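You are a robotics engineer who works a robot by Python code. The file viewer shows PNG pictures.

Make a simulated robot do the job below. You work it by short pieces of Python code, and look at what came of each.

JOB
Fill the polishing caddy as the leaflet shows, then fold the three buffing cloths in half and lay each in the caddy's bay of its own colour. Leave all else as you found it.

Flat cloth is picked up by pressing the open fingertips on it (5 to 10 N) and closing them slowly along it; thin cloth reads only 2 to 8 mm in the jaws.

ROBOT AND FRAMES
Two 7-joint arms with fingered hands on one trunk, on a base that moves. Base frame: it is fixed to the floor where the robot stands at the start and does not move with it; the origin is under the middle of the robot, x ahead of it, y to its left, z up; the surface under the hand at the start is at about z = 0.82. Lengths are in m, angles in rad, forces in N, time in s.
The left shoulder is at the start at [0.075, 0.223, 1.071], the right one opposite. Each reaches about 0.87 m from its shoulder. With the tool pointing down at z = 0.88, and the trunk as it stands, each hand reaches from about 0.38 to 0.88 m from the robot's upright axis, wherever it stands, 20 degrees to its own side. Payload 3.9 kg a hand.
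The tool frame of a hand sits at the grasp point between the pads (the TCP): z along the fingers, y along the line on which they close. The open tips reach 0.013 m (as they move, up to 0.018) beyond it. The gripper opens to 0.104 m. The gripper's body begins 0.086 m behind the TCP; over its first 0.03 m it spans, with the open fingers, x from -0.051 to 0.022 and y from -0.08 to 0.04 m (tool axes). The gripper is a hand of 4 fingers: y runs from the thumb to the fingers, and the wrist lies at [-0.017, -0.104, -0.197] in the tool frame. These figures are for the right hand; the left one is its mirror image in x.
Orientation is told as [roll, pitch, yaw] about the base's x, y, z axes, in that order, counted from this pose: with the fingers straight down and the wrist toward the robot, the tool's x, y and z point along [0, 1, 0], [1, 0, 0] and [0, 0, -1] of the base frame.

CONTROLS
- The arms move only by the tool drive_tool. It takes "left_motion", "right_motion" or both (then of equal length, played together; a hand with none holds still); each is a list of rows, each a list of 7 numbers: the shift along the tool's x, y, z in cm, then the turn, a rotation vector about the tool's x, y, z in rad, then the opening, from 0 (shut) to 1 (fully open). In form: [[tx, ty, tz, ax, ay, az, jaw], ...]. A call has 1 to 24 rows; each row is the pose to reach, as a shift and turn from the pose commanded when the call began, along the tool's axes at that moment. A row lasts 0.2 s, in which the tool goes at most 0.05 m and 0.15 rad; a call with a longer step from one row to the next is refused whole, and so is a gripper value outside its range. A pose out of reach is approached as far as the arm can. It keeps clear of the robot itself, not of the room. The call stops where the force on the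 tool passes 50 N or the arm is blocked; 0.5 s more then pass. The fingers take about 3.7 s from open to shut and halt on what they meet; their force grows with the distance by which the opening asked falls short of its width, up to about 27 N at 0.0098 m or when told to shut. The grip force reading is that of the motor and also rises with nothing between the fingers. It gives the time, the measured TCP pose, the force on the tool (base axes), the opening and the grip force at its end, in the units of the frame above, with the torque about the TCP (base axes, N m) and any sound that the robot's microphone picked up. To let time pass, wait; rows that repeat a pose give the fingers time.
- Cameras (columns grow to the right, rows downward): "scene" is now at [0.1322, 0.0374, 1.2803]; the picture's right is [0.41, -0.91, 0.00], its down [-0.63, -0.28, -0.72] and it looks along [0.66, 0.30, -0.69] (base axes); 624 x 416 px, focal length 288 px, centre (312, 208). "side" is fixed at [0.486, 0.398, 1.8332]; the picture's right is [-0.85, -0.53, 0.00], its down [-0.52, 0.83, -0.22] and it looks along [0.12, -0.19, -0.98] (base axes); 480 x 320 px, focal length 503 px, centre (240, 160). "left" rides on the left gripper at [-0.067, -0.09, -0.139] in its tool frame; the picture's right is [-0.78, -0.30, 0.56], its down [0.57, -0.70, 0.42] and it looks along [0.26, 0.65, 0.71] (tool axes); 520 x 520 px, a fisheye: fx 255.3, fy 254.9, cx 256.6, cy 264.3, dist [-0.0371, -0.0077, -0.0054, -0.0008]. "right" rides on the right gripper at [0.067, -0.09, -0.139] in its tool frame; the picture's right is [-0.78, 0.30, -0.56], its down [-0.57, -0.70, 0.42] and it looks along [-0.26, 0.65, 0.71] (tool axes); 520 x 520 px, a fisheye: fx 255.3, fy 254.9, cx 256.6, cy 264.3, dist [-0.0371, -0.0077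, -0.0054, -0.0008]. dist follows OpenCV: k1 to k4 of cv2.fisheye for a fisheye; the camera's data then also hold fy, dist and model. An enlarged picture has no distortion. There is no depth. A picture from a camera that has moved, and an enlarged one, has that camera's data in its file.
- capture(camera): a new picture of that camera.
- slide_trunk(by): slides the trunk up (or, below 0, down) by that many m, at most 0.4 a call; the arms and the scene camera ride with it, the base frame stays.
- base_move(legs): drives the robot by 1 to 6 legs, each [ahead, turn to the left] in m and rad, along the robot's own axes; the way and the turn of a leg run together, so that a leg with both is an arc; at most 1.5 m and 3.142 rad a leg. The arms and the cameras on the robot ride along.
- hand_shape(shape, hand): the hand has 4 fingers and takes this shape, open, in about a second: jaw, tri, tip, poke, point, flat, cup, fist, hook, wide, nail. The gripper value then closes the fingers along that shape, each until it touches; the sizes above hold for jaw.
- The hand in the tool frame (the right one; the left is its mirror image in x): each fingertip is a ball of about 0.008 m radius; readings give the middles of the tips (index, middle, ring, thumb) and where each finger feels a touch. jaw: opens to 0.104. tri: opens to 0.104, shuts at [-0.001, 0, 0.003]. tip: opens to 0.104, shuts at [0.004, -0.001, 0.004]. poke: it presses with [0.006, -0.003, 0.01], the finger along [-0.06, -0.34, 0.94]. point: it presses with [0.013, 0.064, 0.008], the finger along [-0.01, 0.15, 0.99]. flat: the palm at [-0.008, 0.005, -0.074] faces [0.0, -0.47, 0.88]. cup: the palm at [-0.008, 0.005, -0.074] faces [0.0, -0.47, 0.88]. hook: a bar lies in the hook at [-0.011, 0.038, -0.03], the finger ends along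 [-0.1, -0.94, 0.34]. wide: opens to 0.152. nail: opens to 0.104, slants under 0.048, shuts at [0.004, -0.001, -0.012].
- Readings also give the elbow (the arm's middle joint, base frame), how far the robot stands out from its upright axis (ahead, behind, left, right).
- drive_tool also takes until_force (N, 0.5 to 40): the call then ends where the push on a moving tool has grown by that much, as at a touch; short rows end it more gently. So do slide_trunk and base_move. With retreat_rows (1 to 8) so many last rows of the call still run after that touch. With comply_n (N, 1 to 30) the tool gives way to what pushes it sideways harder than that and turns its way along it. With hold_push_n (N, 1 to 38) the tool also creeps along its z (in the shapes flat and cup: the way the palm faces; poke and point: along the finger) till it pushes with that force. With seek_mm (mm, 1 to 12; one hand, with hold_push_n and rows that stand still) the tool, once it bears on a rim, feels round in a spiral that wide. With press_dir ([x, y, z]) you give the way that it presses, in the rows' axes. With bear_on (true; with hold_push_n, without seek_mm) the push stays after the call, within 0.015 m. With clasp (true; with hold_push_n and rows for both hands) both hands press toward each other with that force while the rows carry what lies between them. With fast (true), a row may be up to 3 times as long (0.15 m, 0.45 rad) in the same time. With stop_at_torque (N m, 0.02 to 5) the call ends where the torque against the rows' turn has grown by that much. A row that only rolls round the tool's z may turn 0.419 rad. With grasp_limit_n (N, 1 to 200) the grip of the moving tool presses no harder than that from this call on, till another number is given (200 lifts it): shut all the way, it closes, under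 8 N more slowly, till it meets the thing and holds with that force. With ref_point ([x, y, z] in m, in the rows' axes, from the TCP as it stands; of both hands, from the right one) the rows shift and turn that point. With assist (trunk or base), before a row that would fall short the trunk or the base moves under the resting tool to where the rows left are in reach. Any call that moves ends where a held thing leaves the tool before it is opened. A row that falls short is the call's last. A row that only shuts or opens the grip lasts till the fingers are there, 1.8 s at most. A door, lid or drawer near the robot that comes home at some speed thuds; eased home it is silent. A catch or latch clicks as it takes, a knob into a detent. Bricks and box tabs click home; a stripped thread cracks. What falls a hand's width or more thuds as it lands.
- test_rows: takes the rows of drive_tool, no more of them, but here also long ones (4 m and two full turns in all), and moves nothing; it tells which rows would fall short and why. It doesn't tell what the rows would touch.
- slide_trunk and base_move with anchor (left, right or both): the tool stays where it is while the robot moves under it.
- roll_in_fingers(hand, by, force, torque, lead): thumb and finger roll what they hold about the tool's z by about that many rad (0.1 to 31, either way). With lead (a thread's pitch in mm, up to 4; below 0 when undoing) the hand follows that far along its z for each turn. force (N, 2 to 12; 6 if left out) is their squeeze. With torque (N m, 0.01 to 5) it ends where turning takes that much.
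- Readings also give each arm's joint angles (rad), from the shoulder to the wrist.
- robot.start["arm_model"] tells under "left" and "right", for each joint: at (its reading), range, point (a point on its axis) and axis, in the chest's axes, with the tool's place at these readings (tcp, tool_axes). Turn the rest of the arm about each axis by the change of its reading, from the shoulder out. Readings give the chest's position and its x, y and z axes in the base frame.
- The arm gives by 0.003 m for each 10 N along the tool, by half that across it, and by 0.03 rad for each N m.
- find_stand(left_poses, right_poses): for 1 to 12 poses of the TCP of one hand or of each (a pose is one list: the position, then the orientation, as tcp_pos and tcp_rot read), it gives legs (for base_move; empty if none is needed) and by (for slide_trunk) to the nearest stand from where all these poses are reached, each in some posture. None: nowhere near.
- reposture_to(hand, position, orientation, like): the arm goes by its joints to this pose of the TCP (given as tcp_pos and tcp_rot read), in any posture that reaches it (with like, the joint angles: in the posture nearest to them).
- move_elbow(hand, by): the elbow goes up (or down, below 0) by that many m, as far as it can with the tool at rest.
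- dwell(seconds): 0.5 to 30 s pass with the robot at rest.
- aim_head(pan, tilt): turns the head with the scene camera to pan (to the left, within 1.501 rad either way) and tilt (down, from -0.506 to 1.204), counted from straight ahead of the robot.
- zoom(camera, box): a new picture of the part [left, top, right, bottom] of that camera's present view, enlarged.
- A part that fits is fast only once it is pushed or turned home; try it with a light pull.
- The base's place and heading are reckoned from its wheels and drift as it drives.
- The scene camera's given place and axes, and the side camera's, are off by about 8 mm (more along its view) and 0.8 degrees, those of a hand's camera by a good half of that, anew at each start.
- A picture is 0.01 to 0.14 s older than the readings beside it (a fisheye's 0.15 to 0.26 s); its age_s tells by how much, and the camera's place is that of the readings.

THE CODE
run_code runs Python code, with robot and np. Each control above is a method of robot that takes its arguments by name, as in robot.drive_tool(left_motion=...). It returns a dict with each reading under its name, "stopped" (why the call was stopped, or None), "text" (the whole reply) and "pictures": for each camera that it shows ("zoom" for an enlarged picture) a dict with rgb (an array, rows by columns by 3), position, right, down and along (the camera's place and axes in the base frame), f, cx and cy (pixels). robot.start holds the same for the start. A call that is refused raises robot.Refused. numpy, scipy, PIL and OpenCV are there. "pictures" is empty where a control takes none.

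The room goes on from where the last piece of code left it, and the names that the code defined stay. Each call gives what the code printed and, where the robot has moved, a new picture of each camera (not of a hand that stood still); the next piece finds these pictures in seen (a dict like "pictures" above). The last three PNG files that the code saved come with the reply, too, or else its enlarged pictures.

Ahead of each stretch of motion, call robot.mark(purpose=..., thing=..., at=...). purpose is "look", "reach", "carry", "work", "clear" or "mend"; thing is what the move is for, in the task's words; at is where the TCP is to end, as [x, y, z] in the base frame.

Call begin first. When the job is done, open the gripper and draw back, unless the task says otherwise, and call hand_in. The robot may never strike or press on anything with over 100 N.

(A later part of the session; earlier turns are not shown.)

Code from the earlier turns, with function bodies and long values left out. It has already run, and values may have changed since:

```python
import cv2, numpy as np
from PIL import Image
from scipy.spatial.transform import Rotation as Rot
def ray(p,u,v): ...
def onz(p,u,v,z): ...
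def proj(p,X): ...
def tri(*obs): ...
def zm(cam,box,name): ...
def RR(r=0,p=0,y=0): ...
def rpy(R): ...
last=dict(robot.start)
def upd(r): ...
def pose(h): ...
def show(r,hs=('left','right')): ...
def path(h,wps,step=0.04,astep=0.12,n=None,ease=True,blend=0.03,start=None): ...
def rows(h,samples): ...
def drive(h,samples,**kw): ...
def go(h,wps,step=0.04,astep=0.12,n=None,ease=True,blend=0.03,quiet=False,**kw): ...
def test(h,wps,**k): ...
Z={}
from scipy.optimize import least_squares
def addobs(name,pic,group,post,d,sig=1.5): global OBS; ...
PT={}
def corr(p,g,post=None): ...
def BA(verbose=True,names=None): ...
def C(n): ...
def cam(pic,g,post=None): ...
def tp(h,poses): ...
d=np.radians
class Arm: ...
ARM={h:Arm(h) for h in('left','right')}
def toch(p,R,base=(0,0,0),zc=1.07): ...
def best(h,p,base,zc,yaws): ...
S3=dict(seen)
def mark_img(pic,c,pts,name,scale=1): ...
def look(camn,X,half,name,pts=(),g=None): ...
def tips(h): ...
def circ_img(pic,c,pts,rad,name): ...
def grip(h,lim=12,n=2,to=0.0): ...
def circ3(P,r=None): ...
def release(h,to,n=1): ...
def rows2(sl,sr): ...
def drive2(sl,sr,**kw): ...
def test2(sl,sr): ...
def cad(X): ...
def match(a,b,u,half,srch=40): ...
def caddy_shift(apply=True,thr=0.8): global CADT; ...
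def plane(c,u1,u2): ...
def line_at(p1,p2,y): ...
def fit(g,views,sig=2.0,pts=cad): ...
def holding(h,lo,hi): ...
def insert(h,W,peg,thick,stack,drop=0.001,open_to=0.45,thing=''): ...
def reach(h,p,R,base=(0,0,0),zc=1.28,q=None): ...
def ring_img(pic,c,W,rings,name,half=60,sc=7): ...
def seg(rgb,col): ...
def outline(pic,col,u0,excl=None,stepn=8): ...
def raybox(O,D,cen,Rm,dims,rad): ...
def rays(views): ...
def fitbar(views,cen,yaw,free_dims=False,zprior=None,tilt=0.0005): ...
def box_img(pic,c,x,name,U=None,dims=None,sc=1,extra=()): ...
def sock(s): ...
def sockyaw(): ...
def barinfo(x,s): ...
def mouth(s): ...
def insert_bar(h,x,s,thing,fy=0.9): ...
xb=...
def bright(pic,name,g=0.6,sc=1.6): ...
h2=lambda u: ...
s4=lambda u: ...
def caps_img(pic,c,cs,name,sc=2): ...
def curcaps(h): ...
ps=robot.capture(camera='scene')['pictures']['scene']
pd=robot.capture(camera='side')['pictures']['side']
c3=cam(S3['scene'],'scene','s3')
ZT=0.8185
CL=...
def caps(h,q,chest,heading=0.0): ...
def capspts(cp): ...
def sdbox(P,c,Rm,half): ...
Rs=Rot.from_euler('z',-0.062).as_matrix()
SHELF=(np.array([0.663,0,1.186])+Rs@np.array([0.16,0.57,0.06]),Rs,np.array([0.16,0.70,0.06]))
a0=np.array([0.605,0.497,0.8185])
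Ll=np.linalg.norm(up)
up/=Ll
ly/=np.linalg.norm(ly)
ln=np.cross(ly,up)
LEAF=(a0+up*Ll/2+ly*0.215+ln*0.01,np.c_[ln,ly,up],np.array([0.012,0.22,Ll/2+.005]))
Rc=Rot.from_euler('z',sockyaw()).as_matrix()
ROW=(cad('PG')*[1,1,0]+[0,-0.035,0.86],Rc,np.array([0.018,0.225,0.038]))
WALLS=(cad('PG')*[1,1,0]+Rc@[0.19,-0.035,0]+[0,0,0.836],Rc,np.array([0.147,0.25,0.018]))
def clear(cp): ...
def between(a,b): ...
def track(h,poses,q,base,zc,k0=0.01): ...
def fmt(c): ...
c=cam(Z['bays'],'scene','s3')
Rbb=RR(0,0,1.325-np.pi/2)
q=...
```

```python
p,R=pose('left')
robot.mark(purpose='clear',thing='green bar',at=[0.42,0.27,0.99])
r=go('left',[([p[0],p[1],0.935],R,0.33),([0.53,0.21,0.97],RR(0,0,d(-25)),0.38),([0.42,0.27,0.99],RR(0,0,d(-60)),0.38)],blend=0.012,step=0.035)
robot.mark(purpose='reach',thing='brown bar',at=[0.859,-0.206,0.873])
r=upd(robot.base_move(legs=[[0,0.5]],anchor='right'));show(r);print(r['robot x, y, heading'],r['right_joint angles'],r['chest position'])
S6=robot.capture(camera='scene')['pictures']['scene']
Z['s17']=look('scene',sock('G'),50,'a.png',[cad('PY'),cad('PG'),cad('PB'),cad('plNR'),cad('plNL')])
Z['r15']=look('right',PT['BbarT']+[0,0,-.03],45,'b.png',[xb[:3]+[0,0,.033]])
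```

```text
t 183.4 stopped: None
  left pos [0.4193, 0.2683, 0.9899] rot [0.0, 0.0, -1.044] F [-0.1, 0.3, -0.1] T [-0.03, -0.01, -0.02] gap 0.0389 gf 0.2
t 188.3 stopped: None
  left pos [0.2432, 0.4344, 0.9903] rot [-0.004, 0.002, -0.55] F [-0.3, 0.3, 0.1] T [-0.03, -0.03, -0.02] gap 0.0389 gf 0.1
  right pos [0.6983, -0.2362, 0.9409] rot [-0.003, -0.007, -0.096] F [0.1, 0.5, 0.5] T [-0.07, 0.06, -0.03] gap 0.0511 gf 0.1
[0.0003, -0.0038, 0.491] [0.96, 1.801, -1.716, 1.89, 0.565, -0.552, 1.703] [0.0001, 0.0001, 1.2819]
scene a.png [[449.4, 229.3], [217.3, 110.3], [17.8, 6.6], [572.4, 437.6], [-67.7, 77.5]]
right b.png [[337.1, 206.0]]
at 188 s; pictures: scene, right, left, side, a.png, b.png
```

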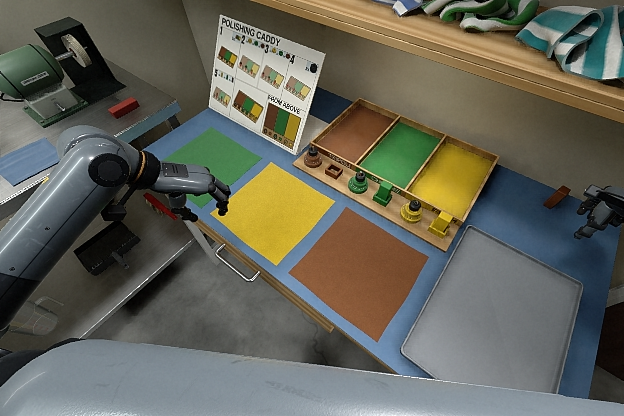

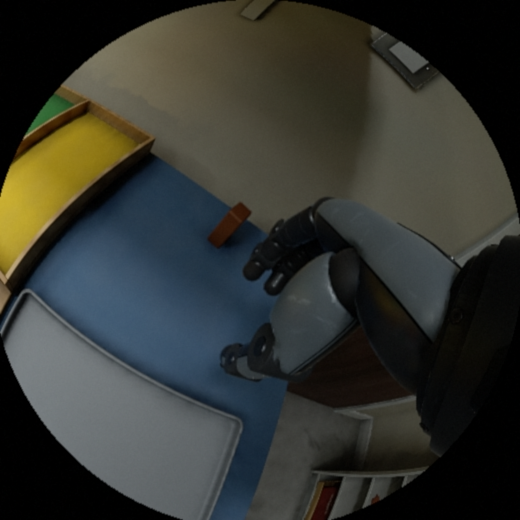

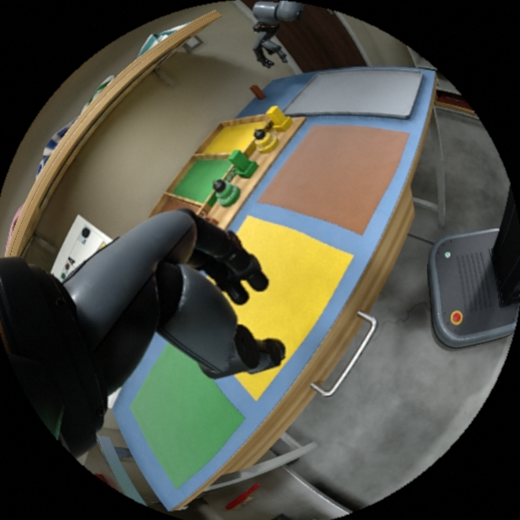

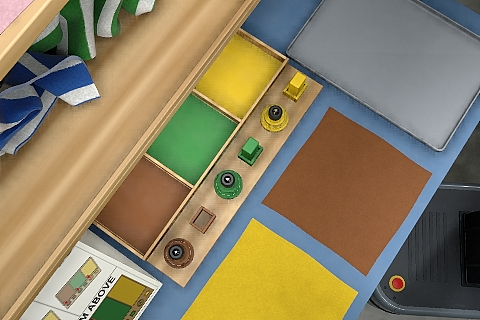

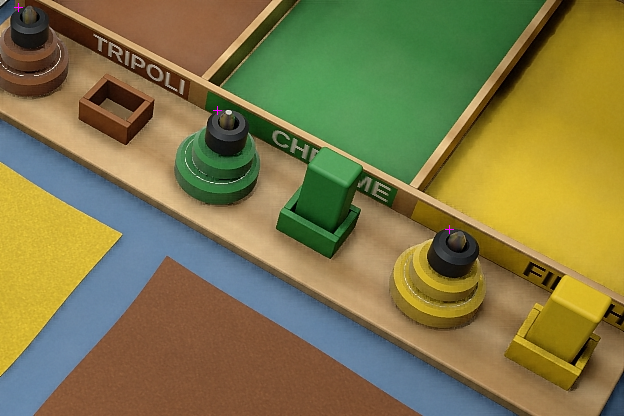

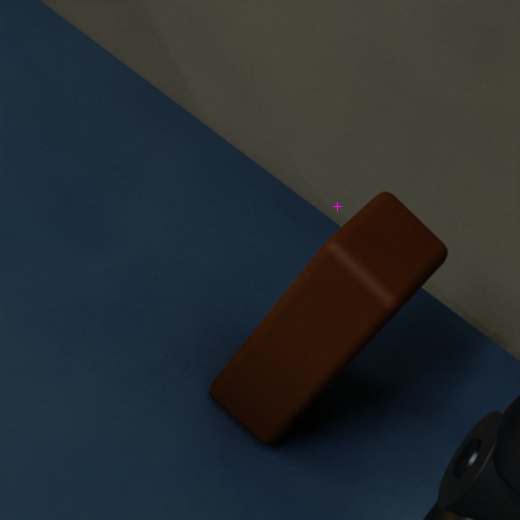

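```python
x=fitbar([(cam(Z['r15'],'right'),outline(Z['r15'],'B',(320,330)))],xb[:3],xb[5],zprior=(0.853,.002))
Rbb=RR(0,0,1.325-0.01-np.pi/2)
tg=np.array([x[0],x[1],0.908])
wp=[([0.80,-0.225,0.918],Rbb,0.5),(tg,Rbb,0.5)]
tx=test('right',wp+[(tg-[0,0,.035],Rbb)]);print(tx[:200])
if tx.startswith('every'):
    r=go('right',wp,step=0.03);print(r['right_joint angles'],fmt(clear(curcaps('right'))))
    Z['r16']=look('right',x[:3]+[0,0,.02],60,'a.png')
```

```text
bar [ 0.8562 -0.2173  0.8503  0.0001 -0.      1.3184] rms mm 0.34870471975030337
every row is in reach
right fingertips at the last pose, as now bent (base frame): [[0.892, -0.216, 0.869], [0.886, -0.237, 0.869], [0.842, -0.245, 0.927], [0.823, -0.209, 0.87]]
t 190.1 stopped: None
  right pos [0.8562, -0.2185, 0.909] rot [-0.004, -0.002, -0.253] F [0.0, 0.1, 0.5] T [-0.02, 0.04, -0.02] gap 0.0511 gf 0.1
[1.075, 1.22, -1.71, 1.065, 1.122, -0.569, 1.306]
at 190 s; pictures: scene, right, side, a.png
```

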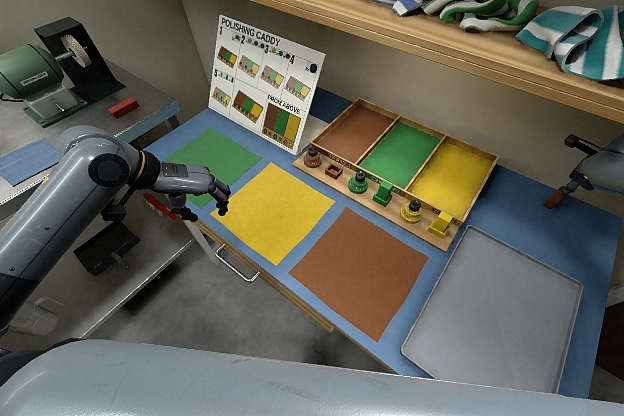

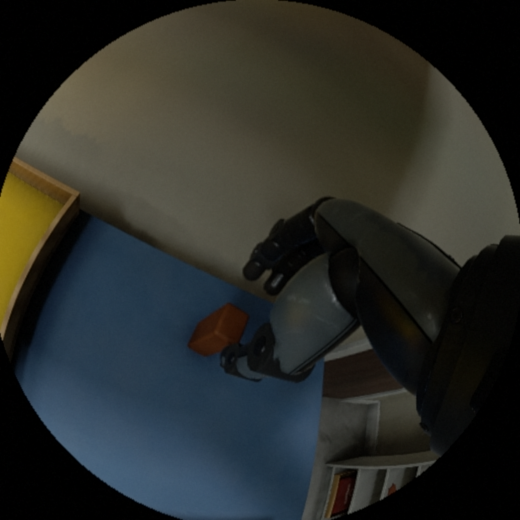

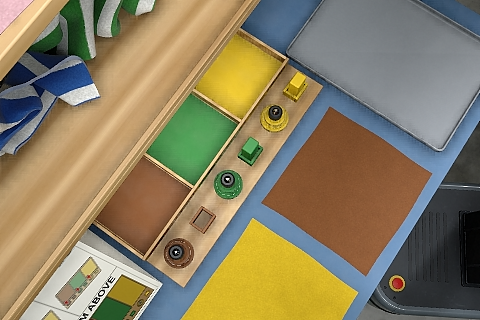

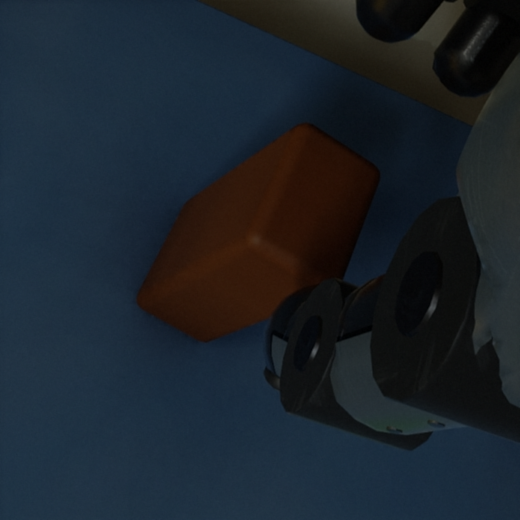

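```python
U=outline(Z['r16'],'B',(260,220),excl=lambda u:u[0]>255 and u[1]>268)
x=fitbar([(cam(Z['r15'],'right'),outline(Z['r15'],'B',(320,330))),(cam(Z['r16'],'right'),U)],x[:3],x[5],zprior=(0.853,.003))
x1=fitbar([(cam(Z['r16'],'right'),U)],x[:3],x[5],zprior=(0.853,.002))
box_img(Z['r16'],cam(Z['r16'],'right'),x1,'a.png',U)
xm=(x+x1)/2
Rbb=RR(0,0,xm[5]-np.pi/2)
tgt=np.array([xm[0],xm[1],0.873])+Rbb[:,1]*0.001+Rbb[:,0]*0.0008
r=go('right',[([tgt[0],tgt[1],0.90],Rbb,0.5),(tgt,Rbb,0.5)],step=0.008,blend=0.001,until_force=2.5)
if not r['stopped']: r=grip('right',12,1)
z=look('right',np.array(last['right_tcp_pos']),55,'b.png')
```

```text
bar [ 0.8578 -0.2179  0.8499  0.0001  0.0001  1.3169] rms mm 0.8088050705829262
bar [ 0.8577 -0.218   0.8522  0.0001  0.0004  1.3249] rms mm 0.8839721791814311
t 192.0 stopped: None
  right pos [0.8588, -0.2164, 0.872] rot [0.002, 0.003, -0.251] F [0.1, 0.1, 0.4] T [-0.01, 0.03, 0.0] gap 0.0511 gf 0.0
t 193.9 stopped: None
  right pos [0.8587, -0.2165, 0.8719] rot [0.0, 0.003, -0.251] F [-0.1, 0.1, 0.3] T [-0.01, 0.0, -0.01] gap 0.0252 gf 12.1
[[0.0083, 0.0178, 0.0035], [-0.0112, 0.0181, 0.0027], [-0.03, -0.0069, -0.0593], [0.0001, -0.0241, 0.003]] [('right_touch', [[0.009, 0.014, 0.0035], [-0.0108, 0.013, 0.0028], None, [0.0002, -0.0171, 0.0029]])]
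at 194 s; pictures: scene, right, side, a.png, b.png
```

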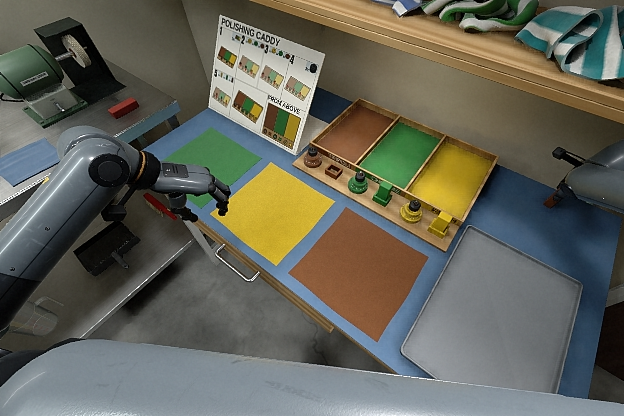

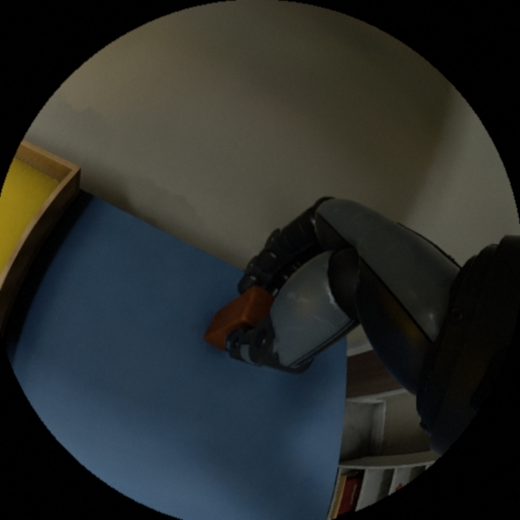

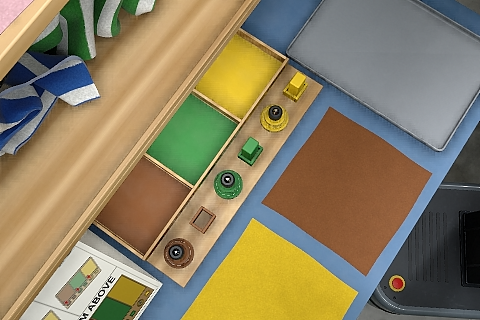

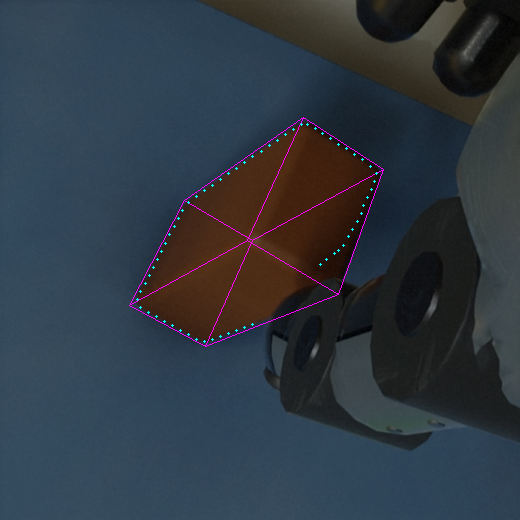

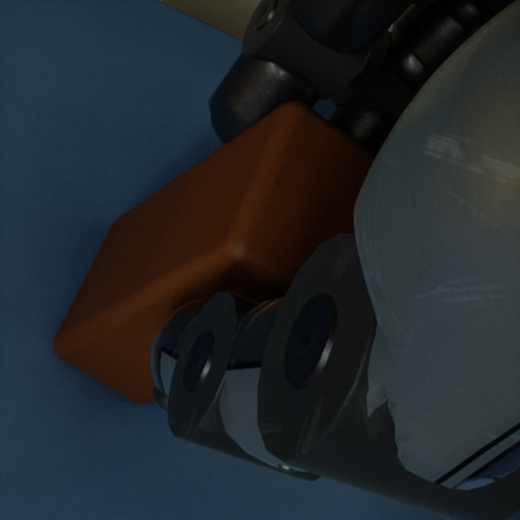

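```python
CY=sockyaw()
def RW(yaw,th=0,ph=0,cy=None):
    cy=CY if cy is None else cy
    return Rot.from_euler('z',cy).as_matrix()@Rot.from_euler('x',d(ph)).as_matrix()@Rot.from_euler('y',-d(th)).as_matrix()@RR(0,0,d(yaw))
def cw(x,y,z): return cad('PG')*[1,1,0]+Rc@np.array([x,y,0])+[0,0,z]
BAYY={'B':0.128,'G':-0.0357,'Y':-0.201};BX=0.1925
CLC={k:np.array([onz(c3,*u,ZT+.001) for u in v]) for k,v in CL.items()}
CLC['G'][3]=[0.304,0.843,ZT+.001]
def pinchpts(k,half=0.093):
    c=CLC[k];f=(c[0]+c[1])/2;n=(c[2]+c[3])/2;m=(f+n)/2;u=(f-n)/np.linalg.norm(f-n);return m-u*half,m+u*half
def interp(h,st,wps,n): return [(p,R) for p,R,j in path(h,wps,n=n,ease=False,blend=0.0001,start=(st[0],st[1],0))]
def sim(name,ql,qr,L,Rr,bases,zc,verbose=True):
    worst={};el=er=0;ml=mr=9
    for (pl,Rl_),(pr,Rr_),b in zip(L,Rr,bases):
        ql,e1,m1=track('left',[(pl,Rl_)],ql,b,zc)[0];qr,e2,m2=track('right',[(pr,Rr_)],qr,b,zc)[0]
        el=max(el,e1);er=max(er,e2);ml=min(ml,m1);mr=min(mr,m2)
        ch=np.array([b[0],b[1],zc]);cl_=caps('left',ql,ch,b[2]);cr_=caps('right',qr,ch,b[2])
        for hh,cp in(('L',cl_),('R',cr_)):
            for k,v in clear(cp).items():
                if hh+k not in worst or v[0]<worst[hh+k][0]:worst[hh+k]=v
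        v=between(cl_,cr_)
        if 'LR' not in worst or v[0]<worst['LR'][0]:worst['LR']=(v[0],v[1]+'/'+v[2])
    if verbose: print('%-8s'%name,'err %.3f %.3f marg %.2f %.2f'%(el,er,ml,mr),fmt(worst))
    return ql,qr
def layposes(k,half=0.093):
    y=BAYY[k]
    pre=[(cw(BX-half,y,1.0),RW(-90,35,0)),(cw(BX+half,y,1.0),RW(90,22,38))]
    st=[(cw(BX-half,y+0.055,0.955),RW(-90,30,0)),(cw(BX+half,y+0.055,0.955),RW(90,22,35))]
    en=[(cw(BX-half,y-0.045,0.872),RW(-90,22,22)),(cw(BX+half,y-0.045,0.872),RW(90,22,28))]
    return pre,st,en
qL0=np.array(last['left_joint angles']);qR0=np.array([1.3,0.6,-1.4,1.6,0.8,-0.7,0.9])
def simall(y0,xp,xl,zc,gbase):
    for k in 'BYG':
        bp=(xp,y0,0) if k!='G' else gbase
        n,f=pinchpts(k);pl=(n+[0,0,.012],RW(-90));pr=(f+[0,0,.012],RW(90))
        ql=ARM['left'].ik(*toch(*pl,bp,zc),qL0,k0=0.02)[0];qr=ARM['right'].ik(*toch(*pr,bp,zc),qR0,k0=0.02)[0]
        ql,qr=sim(k+' pinch',ql,qr,[pl],[pr],[bp],zc)
        pre,st,en=layposes(k);sh=np.array([xl-xp,0,0])
        L=interp('left',pl,[(pl[0]+[0,0,.17],pl[1]),(pre[0][0]-sh,pre[0][1])],10);Rr=interp('right',pr,[(pr[0]+[0,0,.17],pr[1]),(pre[1][0]-sh,pre[1][1])],10)
        bs=[tuple(np.array(bp)+(np.array((xp,y0,0))-bp)*min(1,max(0,(i-3)/6))) for i in range(10)]
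        ql,qr=sim(' carry',ql,qr,L,Rr,bs,zc)
        S=np.linspace(1,0,5)
        ql,qr=sim(' drive',ql,qr,[(pre[0][0]-sh*s,pre[0][1]) for s in S],[(pre[1][0]-sh*s,pre[1][1]) for s in S],[(xl-sh[0]*s,y0,0) for s in S],zc)
        ql,qr=sim(' lay',ql,qr,interp('left',pre[0],[st[0],en[0]],8),interp('right',pre[1],[st[1],en[1]],8),[(xl,y0,0)]*8,zc)
        print('   ',np.round(ql,2),np.round(qr,2))
simall(0.24,0.02,0.23,1.25,(0.02,0.24,0.65))
```

```text
B pinch  err 0.000 0.000 marg 0.35 0.58 Rrow 0.040(palm2)
 carry   err 0.043 0.000 marg 0.02 0.35 
 drive   err 0.000 0.000 marg 0.08 0.89 Lshelf 0.035(j6) Lleaf 0.053(thumb) Rshelf 0.012(j6)
 lay     err 0.000 0.000 marg 0.12 0.68 Lshelf 0.035(j6) Lleaf -0.003(thumb) Lrow 0.035(palm1) Lwalls 0.017(fing) Rshelf 0.022(elbow) Rwalls 0.013(thumb)
    [ 0.24  0.59 -0.71  2.13  0.56 -1.43 -0.84] [ 0.87  0.4  -0.95  1.17  1.85 -0.48 -1.38]
Y pinch  err 0.000 0.000 marg 0.14 0.70 Rrow 0.039(palm2)
 carry   err 0.145 0.000 marg 0.02 0.41 Rshelf 0.032(j6)
 drive   err 0.000 0.000 marg 0.52 0.45 Lshelf 0.025(j6) Rshelf -0.001(j6)
 lay     err 0.000 0.000 marg 0.34 0.62 Lshelf 0.024(j6) Lrow 0.040(palm1) Lwalls 0.017(fing) Rshelf 0.012(j6) Rwalls 0.014(thumb)
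    [ 0.94 -0.06 -1.27  1.36  0.58 -1.28 -0.26] [ 0.55  0.77 -0.41  1.12  2.08 -1.1  -1.82]
G pinch  err 0.000 0.000 marg 0.46 0.69 
 carry   err 0.000 0.000 marg 0.10 0.61 Rshelf 0.058(j6)
 drive   err 0.000 0.000 marg 0.15 0.74 Lshelf 0.028(j6) Rshelf -0.032(elbow)
 lay     err 0.000 0.000 marg 0.15 0.69 Lshelf 0.027(j6) Lrow 0.035(palm1) Lwalls 0.017(fing) Rshelf -0.029(elbow) Rwalls 0.013(thumb)
    [ 0.81  0.48 -1.26  1.91  0.62 -1.27 -0.28] [ 1.17  0.83 -1.88  1.25  0.64  0.6   0.33]
at 194 s; pictures: none, as the robot has not moved
```

```python
def layposes(k,P,half=0.093):
    y=BAYY[k];yl,yr=P['yl'],P['yr']
    pre=[(cw(BX-half,y,0.985),RW(yl,P['thl'],P['phl0'])),(cw(BX+half,y,0.985),RW(yr,P['thr'],P['phr0']))]
    st=[(cw(BX-half,y+0.05,0.955),RW(yl,P['thl'],P['phl1'])),(cw(BX+half,y+0.05,0.955),RW(yr,P['thr'],P['phr1']))]
    en=[(cw(BX-half,y-0.045,0.872),RW(yl,P['thl']*0.7,22)),(cw(BX+half,y-0.045,0.872),RW(yr,P['thr'],28))]
    return pre,st,en
def simall(P,ks='BYG',qr0=None):
    y0,xp,xl,zc=P['y0'],P['xp'],P['xl'],P['zc']
    for k in ks:
        bp=(xp,y0,0) if k!='G' else (xp,y0,P['gh'])
        n,f=pinchpts(k);pl=(n+[0,0,.012],RW(P['yl']));pr=(f+[0,0,.012],RW(P['yr']))
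        ql=ARM['left'].ik(*toch(*pl,bp,zc),qL0,k0=0.02)[0];qr=ARM['right'].ik(*toch(*pr,bp,zc),qR0 if qr0 is None else qr0,k0=0.02)[0]
        ql,qr=sim(k+' pinch',ql,qr,[pl],[pr],[bp],zc);print('   ',np.round(ql,2),np.round(qr,2))
        pre,st,en=layposes(k,P);sh=np.array([xl-xp,0,0])
        L=interp('left',pl,[(pl[0]+[0,0,.17],pl[1]),(pre[0][0]-sh,pre[0][1])],10);Rr=interp('right',pr,[(pr[0]+[0,0,.17],pr[1]),(pre[1][0]-sh,pre[1][1])],10)
        bs=[tuple(np.array(bp)+(np.array((xp,y0,0))-bp)*min(1,max(0,(i-3)/6))) for i in range(10)]
        ql,qr=sim(' carry',ql,qr,L,Rr,bs,zc)
        S=np.linspace(1,0,5)
        ql,qr=sim(' drive',ql,qr,[(pre[0][0]-sh*s,pre[0][1]) for s in S],[(pre[1][0]-sh*s,pre[1][1]) for s in S],[(xl-sh[0]*s,y0,0) for s in S],zc)
        ql,qr=sim(' lay',ql,qr,interp('left',pre[0],[st[0],en[0]],8),interp('right',pre[1],[st[1],en[1]],8),[(xl,y0,0)]*8,zc)
        print('   ',np.round(ql,2),np.round(qr,2))
P=dict(y0=0.22,xp=-0.02,xl=0.18,zc=1.22,gh=0.7,yl=-70,yr=65,thl=22,thr=22,phl0=0,phl1=15,phr0=38,phr1=35)
simall(P)
```

```text
B pinch  err 0.000 0.000 marg 0.29 0.52 Rrow 0.037(palm2) LR 0.055(palm2/cam)
    [ 0.14  0.44 -1.05  2.23  0.37 -1.23 -0.04] [ 1.1   1.11 -1.61  2.    1.05 -0.44  0.24]
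 carry   err 0.011 0.000 marg 0.02 0.30 Rrow 0.057(fing) LR 0.043(fing/cam)
 drive   err 0.000 0.000 marg 0.26 0.76 Lshelf 0.032(j6) Lleaf 0.053(thumb) LR 0.043(fing/cam)
 lay     err 0.000 0.000 marg 0.27 0.58 Lshelf 0.033(j6) Lleaf 0.014(thumb) Lrow 0.044(thumb) Lwalls 0.021(fing) Rwalls 0.010(thumb) LR 0.023(fing/cam)
    [ 0.33  0.62 -0.64  2.06  0.58 -1.37 -0.52] [ 1.01  0.35 -1.34  1.02  0.65  0.07  0.41]
Y pinch  err 0.000 0.000 marg 0.11 0.67 Rrow 0.036(palm2) LR 0.056(palm2/cam)
    [-0.41  0.86 -0.14  2.4   1.15 -1.19 -0.76] [ 1.24  0.27 -1.58  1.41  0.92 -0.64  0.58]
 carry   err 0.116 0.000 marg 0.02 0.53 Rrow 0.059(fing) LR 0.043(fing/cam)
 drive   err 0.000 0.000 marg 0.61 0.55 Lshelf 0.022(j6) Rshelf 0.042(fore) LR 0.043(fing/cam)
 lay     err 0.000 0.000 marg 0.42 0.64 Lshelf 0.022(j6) Lrow 0.044(thumb) Lwalls 0.021(fing) Rshelf 0.041(fore) Rwalls 0.010(thumb) LR 0.023(fing/cam)
    [ 1.04  0.02 -1.25  1.37  0.58 -1.25  0.09] [ 1.17  1.   -1.92  1.18  0.85  0.7   0.55]
G pinch  err 0.000 0.000 marg 0.53 0.72 LR 0.056(palm2/cam)
    [ 0.85  0.65 -0.77  1.17  1.67 -1.48 -1.5 ] [ 1.21  0.32 -1.46  0.95  0.93 -0.67  0.8 ]
 carry   err 0.000 0.000 marg 0.25 0.68 LR 0.043(fing/cam)
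 drive   err 0.000 0.000 marg 0.28 1.12 Lshelf 0.025(j6) LR 0.043(fing/cam)
 lay     err 0.000 0.000 marg 0.28 1.06 Lshelf 0.025(j6) Lrow 0.044(thumb) Lwalls 0.021(fing) Rwalls 0.010(thumb) LR 0.023(fing/cam)
    [ 0.84  0.53 -1.19  1.87  0.6  -1.26  0.01] [ 0.91  0.74 -1.37  1.19  0.31  0.3   0.77]
at 194 s; pictures: none, as the robot has not moved
```

```python
# odometry drift: told = ODO(true)
ODO=np.zeros(3)
def told(X,o=None):
    o=ODO if o is None else o
    return Rot.from_euler('z',o[2]).as_matrix()@np.array(X,float)+[o[0],o[1],0]
def true_(X): return Rot.from_euler('z',-ODO[2]).as_matrix()@(np.array(X,float)-[ODO[0],ODO[1],0])
def toldR(R): return Rot.from_euler('z',ODO[2]).as_matrix()@R
def fitodo(views,g='scene'):
    global ODO
    def f(o): return np.concatenate([(proj(cam(pic,g),told(X,o))-np.array(u)) for pic,L in views for X,u in L])
    s=least_squares(f,ODO,x_scale=.01,loss='soft_l1',f_scale=2);ODO=s.x;print('ODO',ODO,np.round(f(ODO),1))
fitodo([(Z['s17'],[(cad('PY'),(459,233)),(cad('PG'),(229,112)),(cad('PB'),(28,8)),(cad('BFL'),(107,74)),(cad('BNL'),(79,104)),(cad('bFL')-cad('bFL')+PT['bFL'],(167,256)),(PT['yFR'],(122,233))])])
def tcaps(h):
    b=last['robot x, y, heading'];ch=np.array(last['chest position'])
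    return caps(h,last[h+'_joint angles'],true_(ch),b[2]-ODO[2])
def simpath(h,smp,q=None):
    b=last['robot x, y, heading'];ch=np.array(last['chest position']);q=np.array(last[h+'_joint angles']) if q is None else q
    tr=track(h,[(p,R) for p,R,j in smp],q,(ch[0],ch[1],b[2]),ch[2]);worst={}
    for qq,e,m in tr:
        for k,v in clear(caps(h,qq,true_(ch),b[2]-ODO[2])).items():
            if k not in worst or v[0]<worst[k][0]:worst[k]=v
    print(h,'err %.3f marg %.2f'%(max(t[1] for t in tr),min(t[2] for t in tr)),fmt(worst),np.round(tr[-1][0],2));return tr
p,R=pose('right');t=told(sock('B'))+[0.003,-0.003,0];Rq=RR(0,0,sockyaw()+ODO[2]+np.pi/2)
wp=[([p[0],p[1],0.90],R),([0.70,-0.16,0.925],RR(0,0,d(0))),([0.585,-0.03,0.975],RR(0,0,d(35))),([0.535,0.17,0.965],RR(0,0,d(70))),([0.545,t[1]-0.01,0.93],Rq),([t[0],t[1],0.914],Rq)]
smp=path('right',wp,blend=0.03);print(len(smp))
simpath('right',smp+[(np.array([t[0],t[1],0.882]),Rq,0)])
print(test('right',wp+[([t[0],t[1],0.882],Rq)]))
print(np.round([s[0] for s in smp],3))
```

```text
ODO [ 0.0002 -0.0027 -0.007 ] [ 1.7  0.4 -0.9  0.7  0.5 -0.2 -1.8 -0.5 -0.1 -3.8 -0.1 -0.2  0.3  0.9]
23
right err 0.000 marg 0.25 shelf 0.039(j6) row -0.003(fing) walls 0.051(fing) [ 1.26  0.34 -1.45  0.82  1.8  -0.63 -0.5 ]
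every row is in reach
right fingertips at the last pose, as now bent (base frame): [[0.606, 0.361, 0.88], [0.625, 0.36, 0.881], [0.642, 0.334, 0.943], [0.612, 0.32, 0.881]]
[[ 0.856 -0.216  0.89 ]
 [ 0.829 -0.206  0.905]
 [ 0.794 -0.193  0.91 ]
 [ 0.758 -0.181  0.916]
 [ 0.722 -0.168  0.922]
 [ 0.693 -0.15   0.929]
 [ 0.67  -0.126  0.938]
 [ 0.648 -0.102  0.947]
 [ 0.627 -0.077  0.957]
 [ 0.605 -0.053  0.966]
 [ 0.587 -0.025  0.973]
 [ 0.575  0.01   0.973]
 [ 0.566  0.047  0.971]
 [ 0.556  0.084  0.969]
 [ 0.547  0.122  0.967]
 [ 0.539  0.159  0.965]
 [ 0.537  0.196  0.959]
 [ 0.539  0.234  0.951]
 [ 0.541  0.271  0.943]
 [ 0.544  0.308  0.935]
 [ 0.561  0.332  0.927]
 [ 0.595  0.34   0.918]
 [ 0.612  0.342  0.914]]
at 194 s; pictures: scene, side
```

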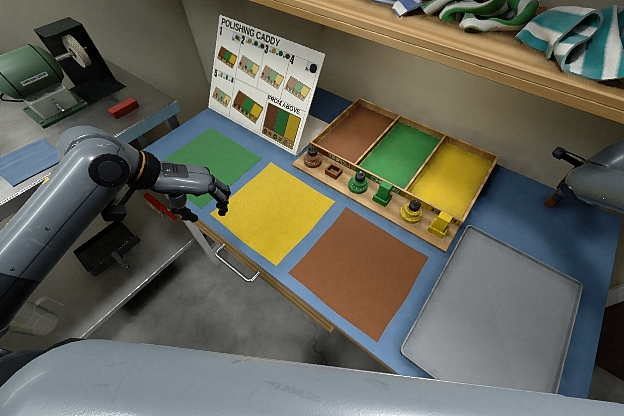

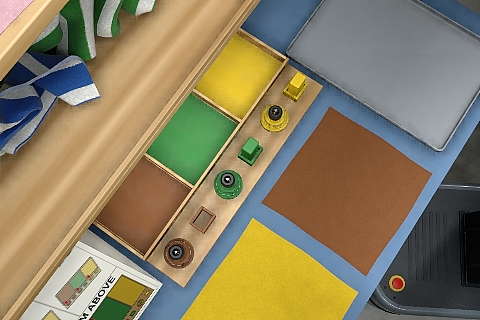

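```python
robot.mark(purpose='carry',thing='brown bar',at=[t[0],t[1],0.883])
r=drive('right',smp);show(r,('right',));print(r['right_touch'],r['right_joint angles'],fmt(clear(tcaps('right'))))
ts=told(sock('B'))
Z['r17']=look('right',ts+[0,0,0.025],60,'a.png')
Z['s18']=look('scene',ts+[0,0,0.025],28,'b.png')
Z['sd_z']=look('side',sock('B')+[0,0,0.025],28,'d.png')
Z['l13']=look('left',ts+[0,0,0.025],35,'c.png')
bright(Z['r17'],'a.png',sc=2)
```

```text
t 199.2 stopped: None
  right pos [0.6128, 0.342, 0.9159] rot [0.0, 0.0, 1.518] F [0.1, 0.3, -0.3] T [-0.07, 0.0, 0.01] gap 0.023 gf 12.0
[[0.0073, 0.0128, 0.003], [-0.011, 0.0135, 0.0033], None, [0.0, -0.0172, 0.003]] [1.344, 0.426, -1.522, 0.948, 1.848, -0.623, -0.412] shelf 0.049(j6) row 0.031(fing)
at 199 s; pictures: scene, right, side, d.png, c.png, a.png
```

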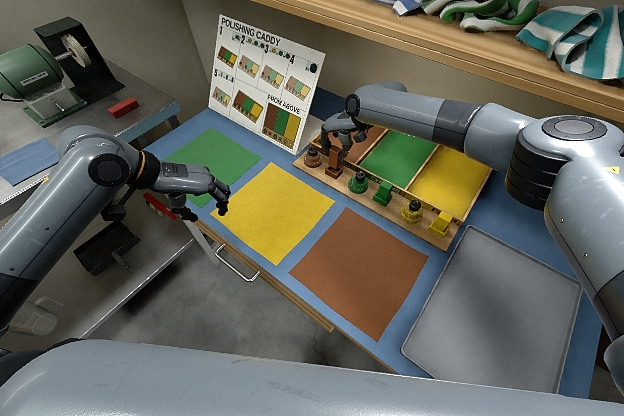

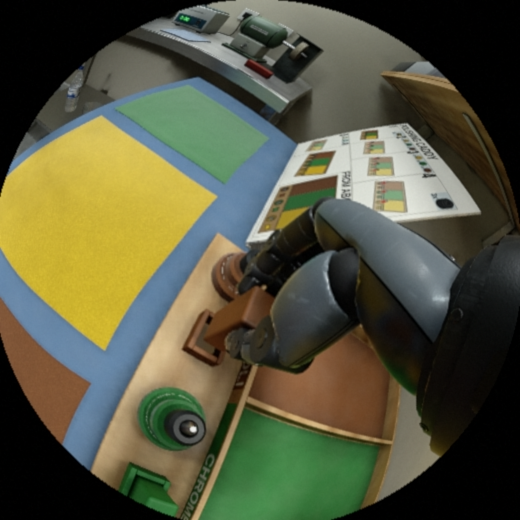

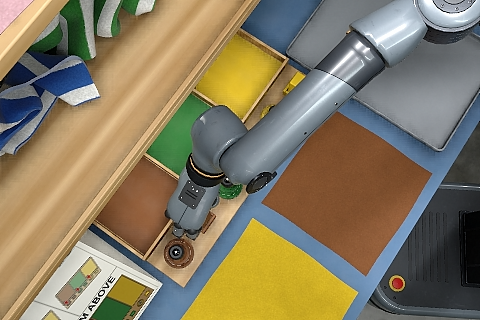

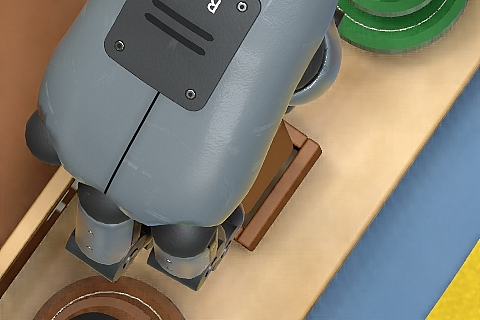

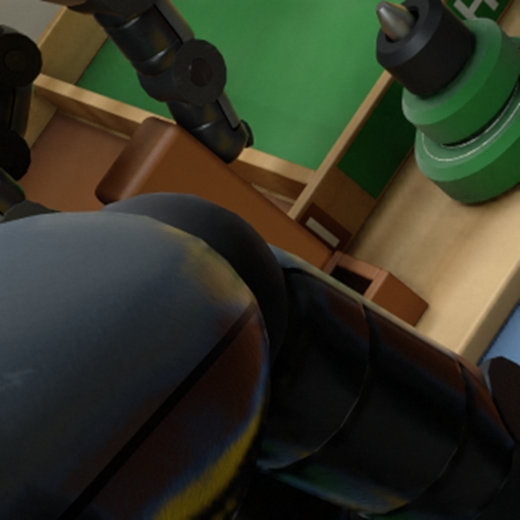

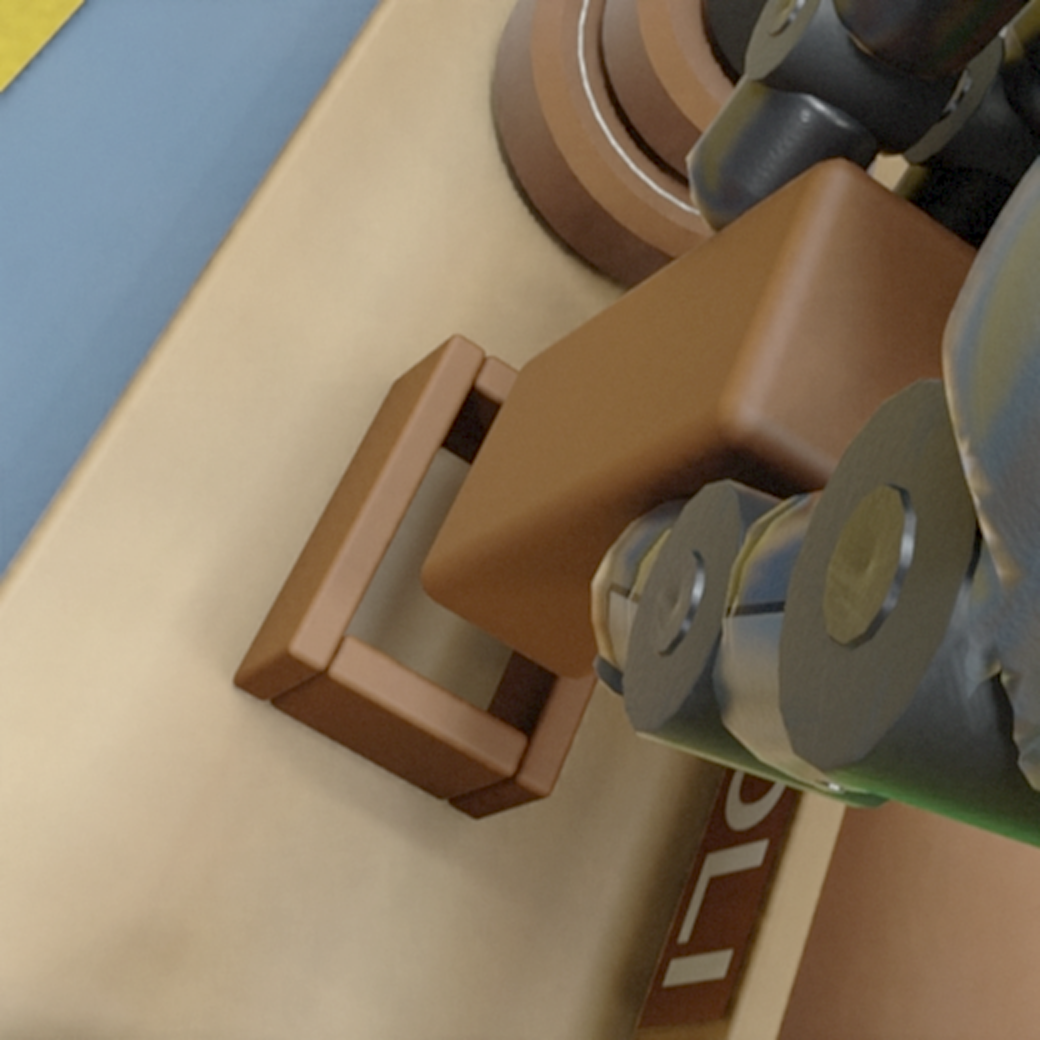

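```python
im=np.clip(255*(Z['s18']['rgb'][80:330,200:420]/255.)**0.6,0,255).astype(np.uint8);Image.fromarray(cv2.resize(im,None,fx=4,fy=4,interpolation=cv2.INTER_CUBIC)).save('b.png')
Z['r17g']=look('right',told(cad('PG')),45,'a.png')
```

```text
at 199 s; pictures: b.png, a.png
```

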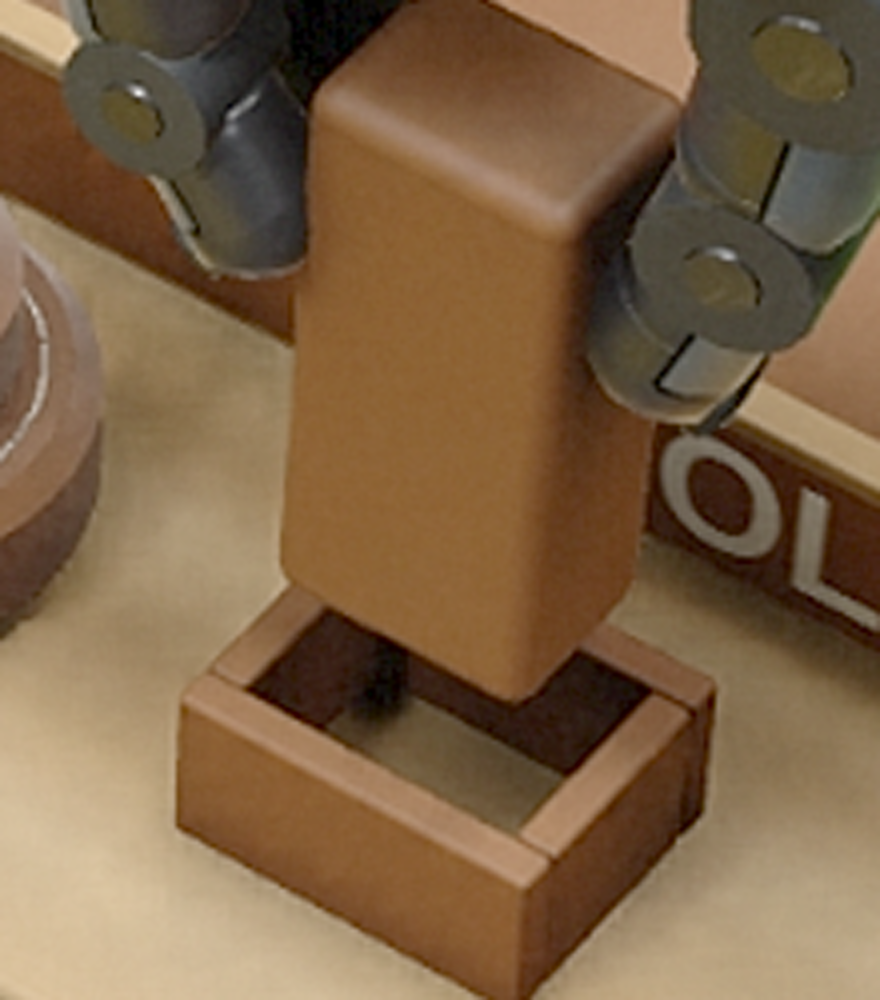

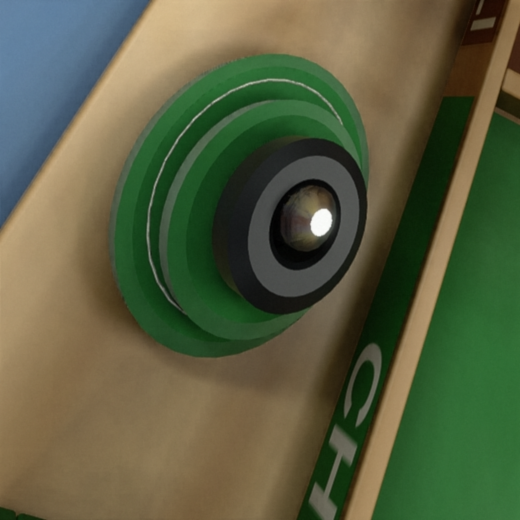

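```python
def tp_(pic):
    """picture with its camera moved from the wheel-reckoned frame into the fixed map frame"""
    q=dict(pic);Rz=Rot.from_euler('z',-ODO[2]).as_matrix();q['position']=true_(pic['position'])
    for k in('right','down','along'):q[k]=Rz@np.array(pic[k])
    return q
s4=lambda u:np.array(u)/4.+[200,80]
a,ag,sc_=tp_(Z['r17']),tp_(Z['r17g']),tp_(Z['s18'])
fr=fit('right',[(a,dict(BNL=h2((457,332)),BNR=h2((288,655)),BFR=h2((549,799)))),(ag,dict(PG=(321,221.5)))]);cr=fr(a)
fs=fit('scene',[(sc_,dict(BNL=s4((178,697)),BNR=s4((527,890)),BFR=s4((719,683))))]);cs=fs(sc_)
Ur=h2([(800,174),(720,230),(630,290),(545,348),(505,400),(470,468),(435,538),(421,578),(460,616),(520,652),(573,677),(835,158),(890,191),(960,237)])
Us=s4([(311,120),(300,280),(290,410),(281,550),(330,606),(420,655),(490,694),(513,702),(570,657),(620,608),(641,520),(648,440),(640,78),(540,27),(370,44)])
t=sock('B')
x=fitbar([(cr,Ur),(cs,Us)],t+[0,0,.045],sockyaw(),tilt=0.05)
b,Rm=barinfo(x,'B')
box_img(a,cr,x,'a.png',Ur,extra=[mouth('B')],sc=1.5);box_img(sc_,cs,x,'b.png',Us,extra=[mouth('B')],sc=1.5);box_img(Z['sd_z'],cam(Z['sd_z'],'side','sd'),x,'c.png',extra=[mouth('B')],sc=2)
```

```text
right corr [-0.0037  0.003  -0.0028  0.0012  0.0013  0.0014] res [-0.4 -0.7  2.7  3.3 -1.9 -2.9 -0.5  0.1]
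scene corr [ 0.0001  0.0001  0.0001  0.0003 -0.0003  0.0001] res [-0.6 -0.1  2.2 -0.9 -1.5  0.8]
bar [ 0.6042  0.3502  0.8997  0.0227 -0.0045 -0.041 ] rms mm 0.14848645194532925
bottom-socket [-0.0021 -0.0013  0.0177] dyaw 0.0032388702850047538 tilt [ 0.0227 -0.0045]
at 199 s; pictures: a.png, b.png, c.png
```

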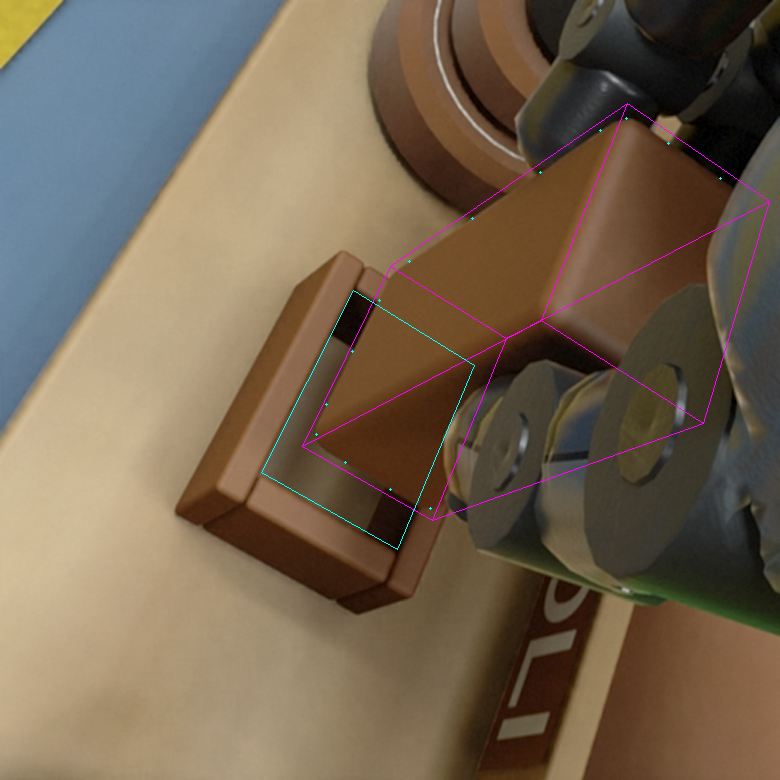

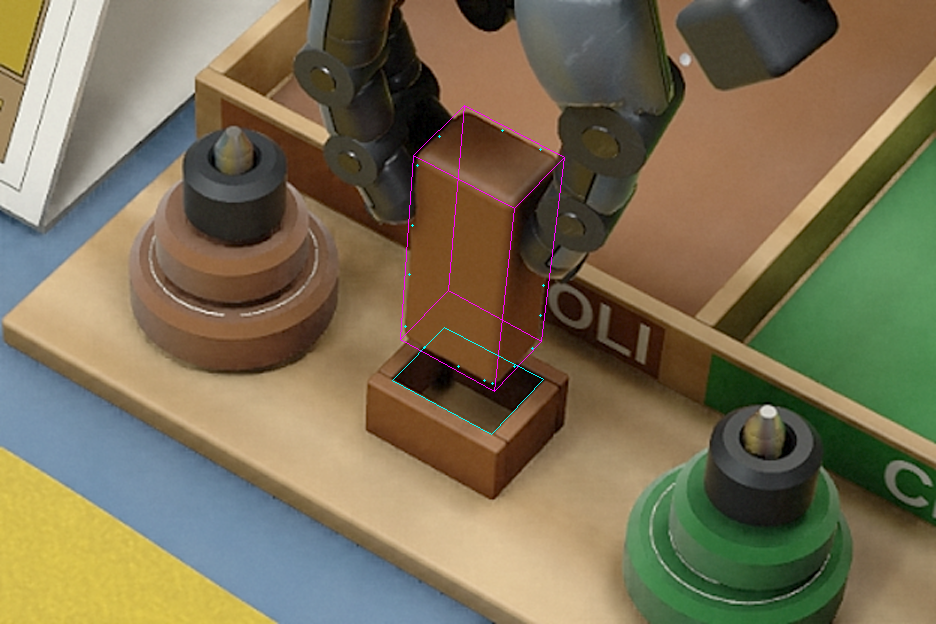

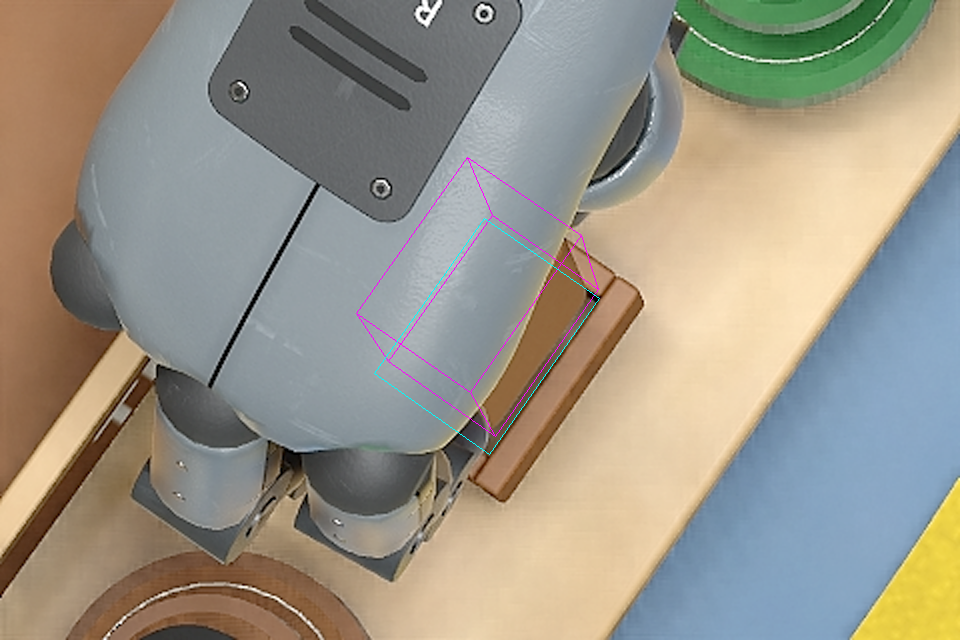

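```python
def insert_bar(h,x,s,thing,fy=0.9,open_to=0.3):
    b,Rm=barinfo(x,s);p,R=pose(h)
    dR=Rot.from_euler('z',(sockyaw()-x[5])*fy).as_matrix()@Rot.from_euler('xy',-0.7*np.array(x[3:5])).as_matrix()
    off=b-(x[:3]+Rm[:,2]*0.018)
    q=p-(b-sock(s))*[1,1,0]-(dR@off-off)*[1,1,0];R2=dR@R
    hgt=(b-sock(s))[2];z1=p[2]-max(0.002,hgt-0.005);zt=p[2]-hgt-0.0188;print(q,z1,zt)
    smp=path(h,[([q[0],q[1],z1],R2)],n=2,ease=False)
    smp+=path(h,[([q[0],q[1],zt],R2)],step=0.004,ease=False,start=smp[-1])
    r=drive(h,smp,until_force=3);show(r,(h,));print(r.get(h+'_touch'))
    if r[h+'_tcp_pos'][2]<zt+0.004:
        robot.mark(purpose='clear',thing=thing,at=[q[0],q[1],0.93])
        r=release(h,open_to)
    return r
r=insert_bar('right',x,'B','brown bar',open_to=0.36)
z=look('scene',told(sock('B'))+[0,0,0.01],28,'b.png')
```

```text
bottom-socket [-0.0021 -0.0013  0.0177] dyaw 0.0032388702850047538 tilt [ 0.0227 -0.0045]
[0.615  0.3441 0.9159] 0.9032271314899443 0.8794271314899442
t 201.2 stopped: None
  right pos [0.6152, 0.3445, 0.8802] rot [0.0, 0.012, 1.518] F [-0.3, -0.5, 1.6] T [-0.05, 0.01, 0.0] gap 0.023 gf 12.1
[[0.008, 0.0129, 0.0045], [-0.011, 0.012, 0.004], None, [-0.0006, -0.0168, 0.0034]]
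t 202.7 stopped: None
  right pos [0.6154, 0.3443, 0.8788] rot [0.0, 0.012, 1.518] F [0.3, 0.1, 0.6] T [-0.06, 0.02, 0.03] gap 0.0364 gf 0.0
at 203 s; pictures: scene, right, side, b.png
```

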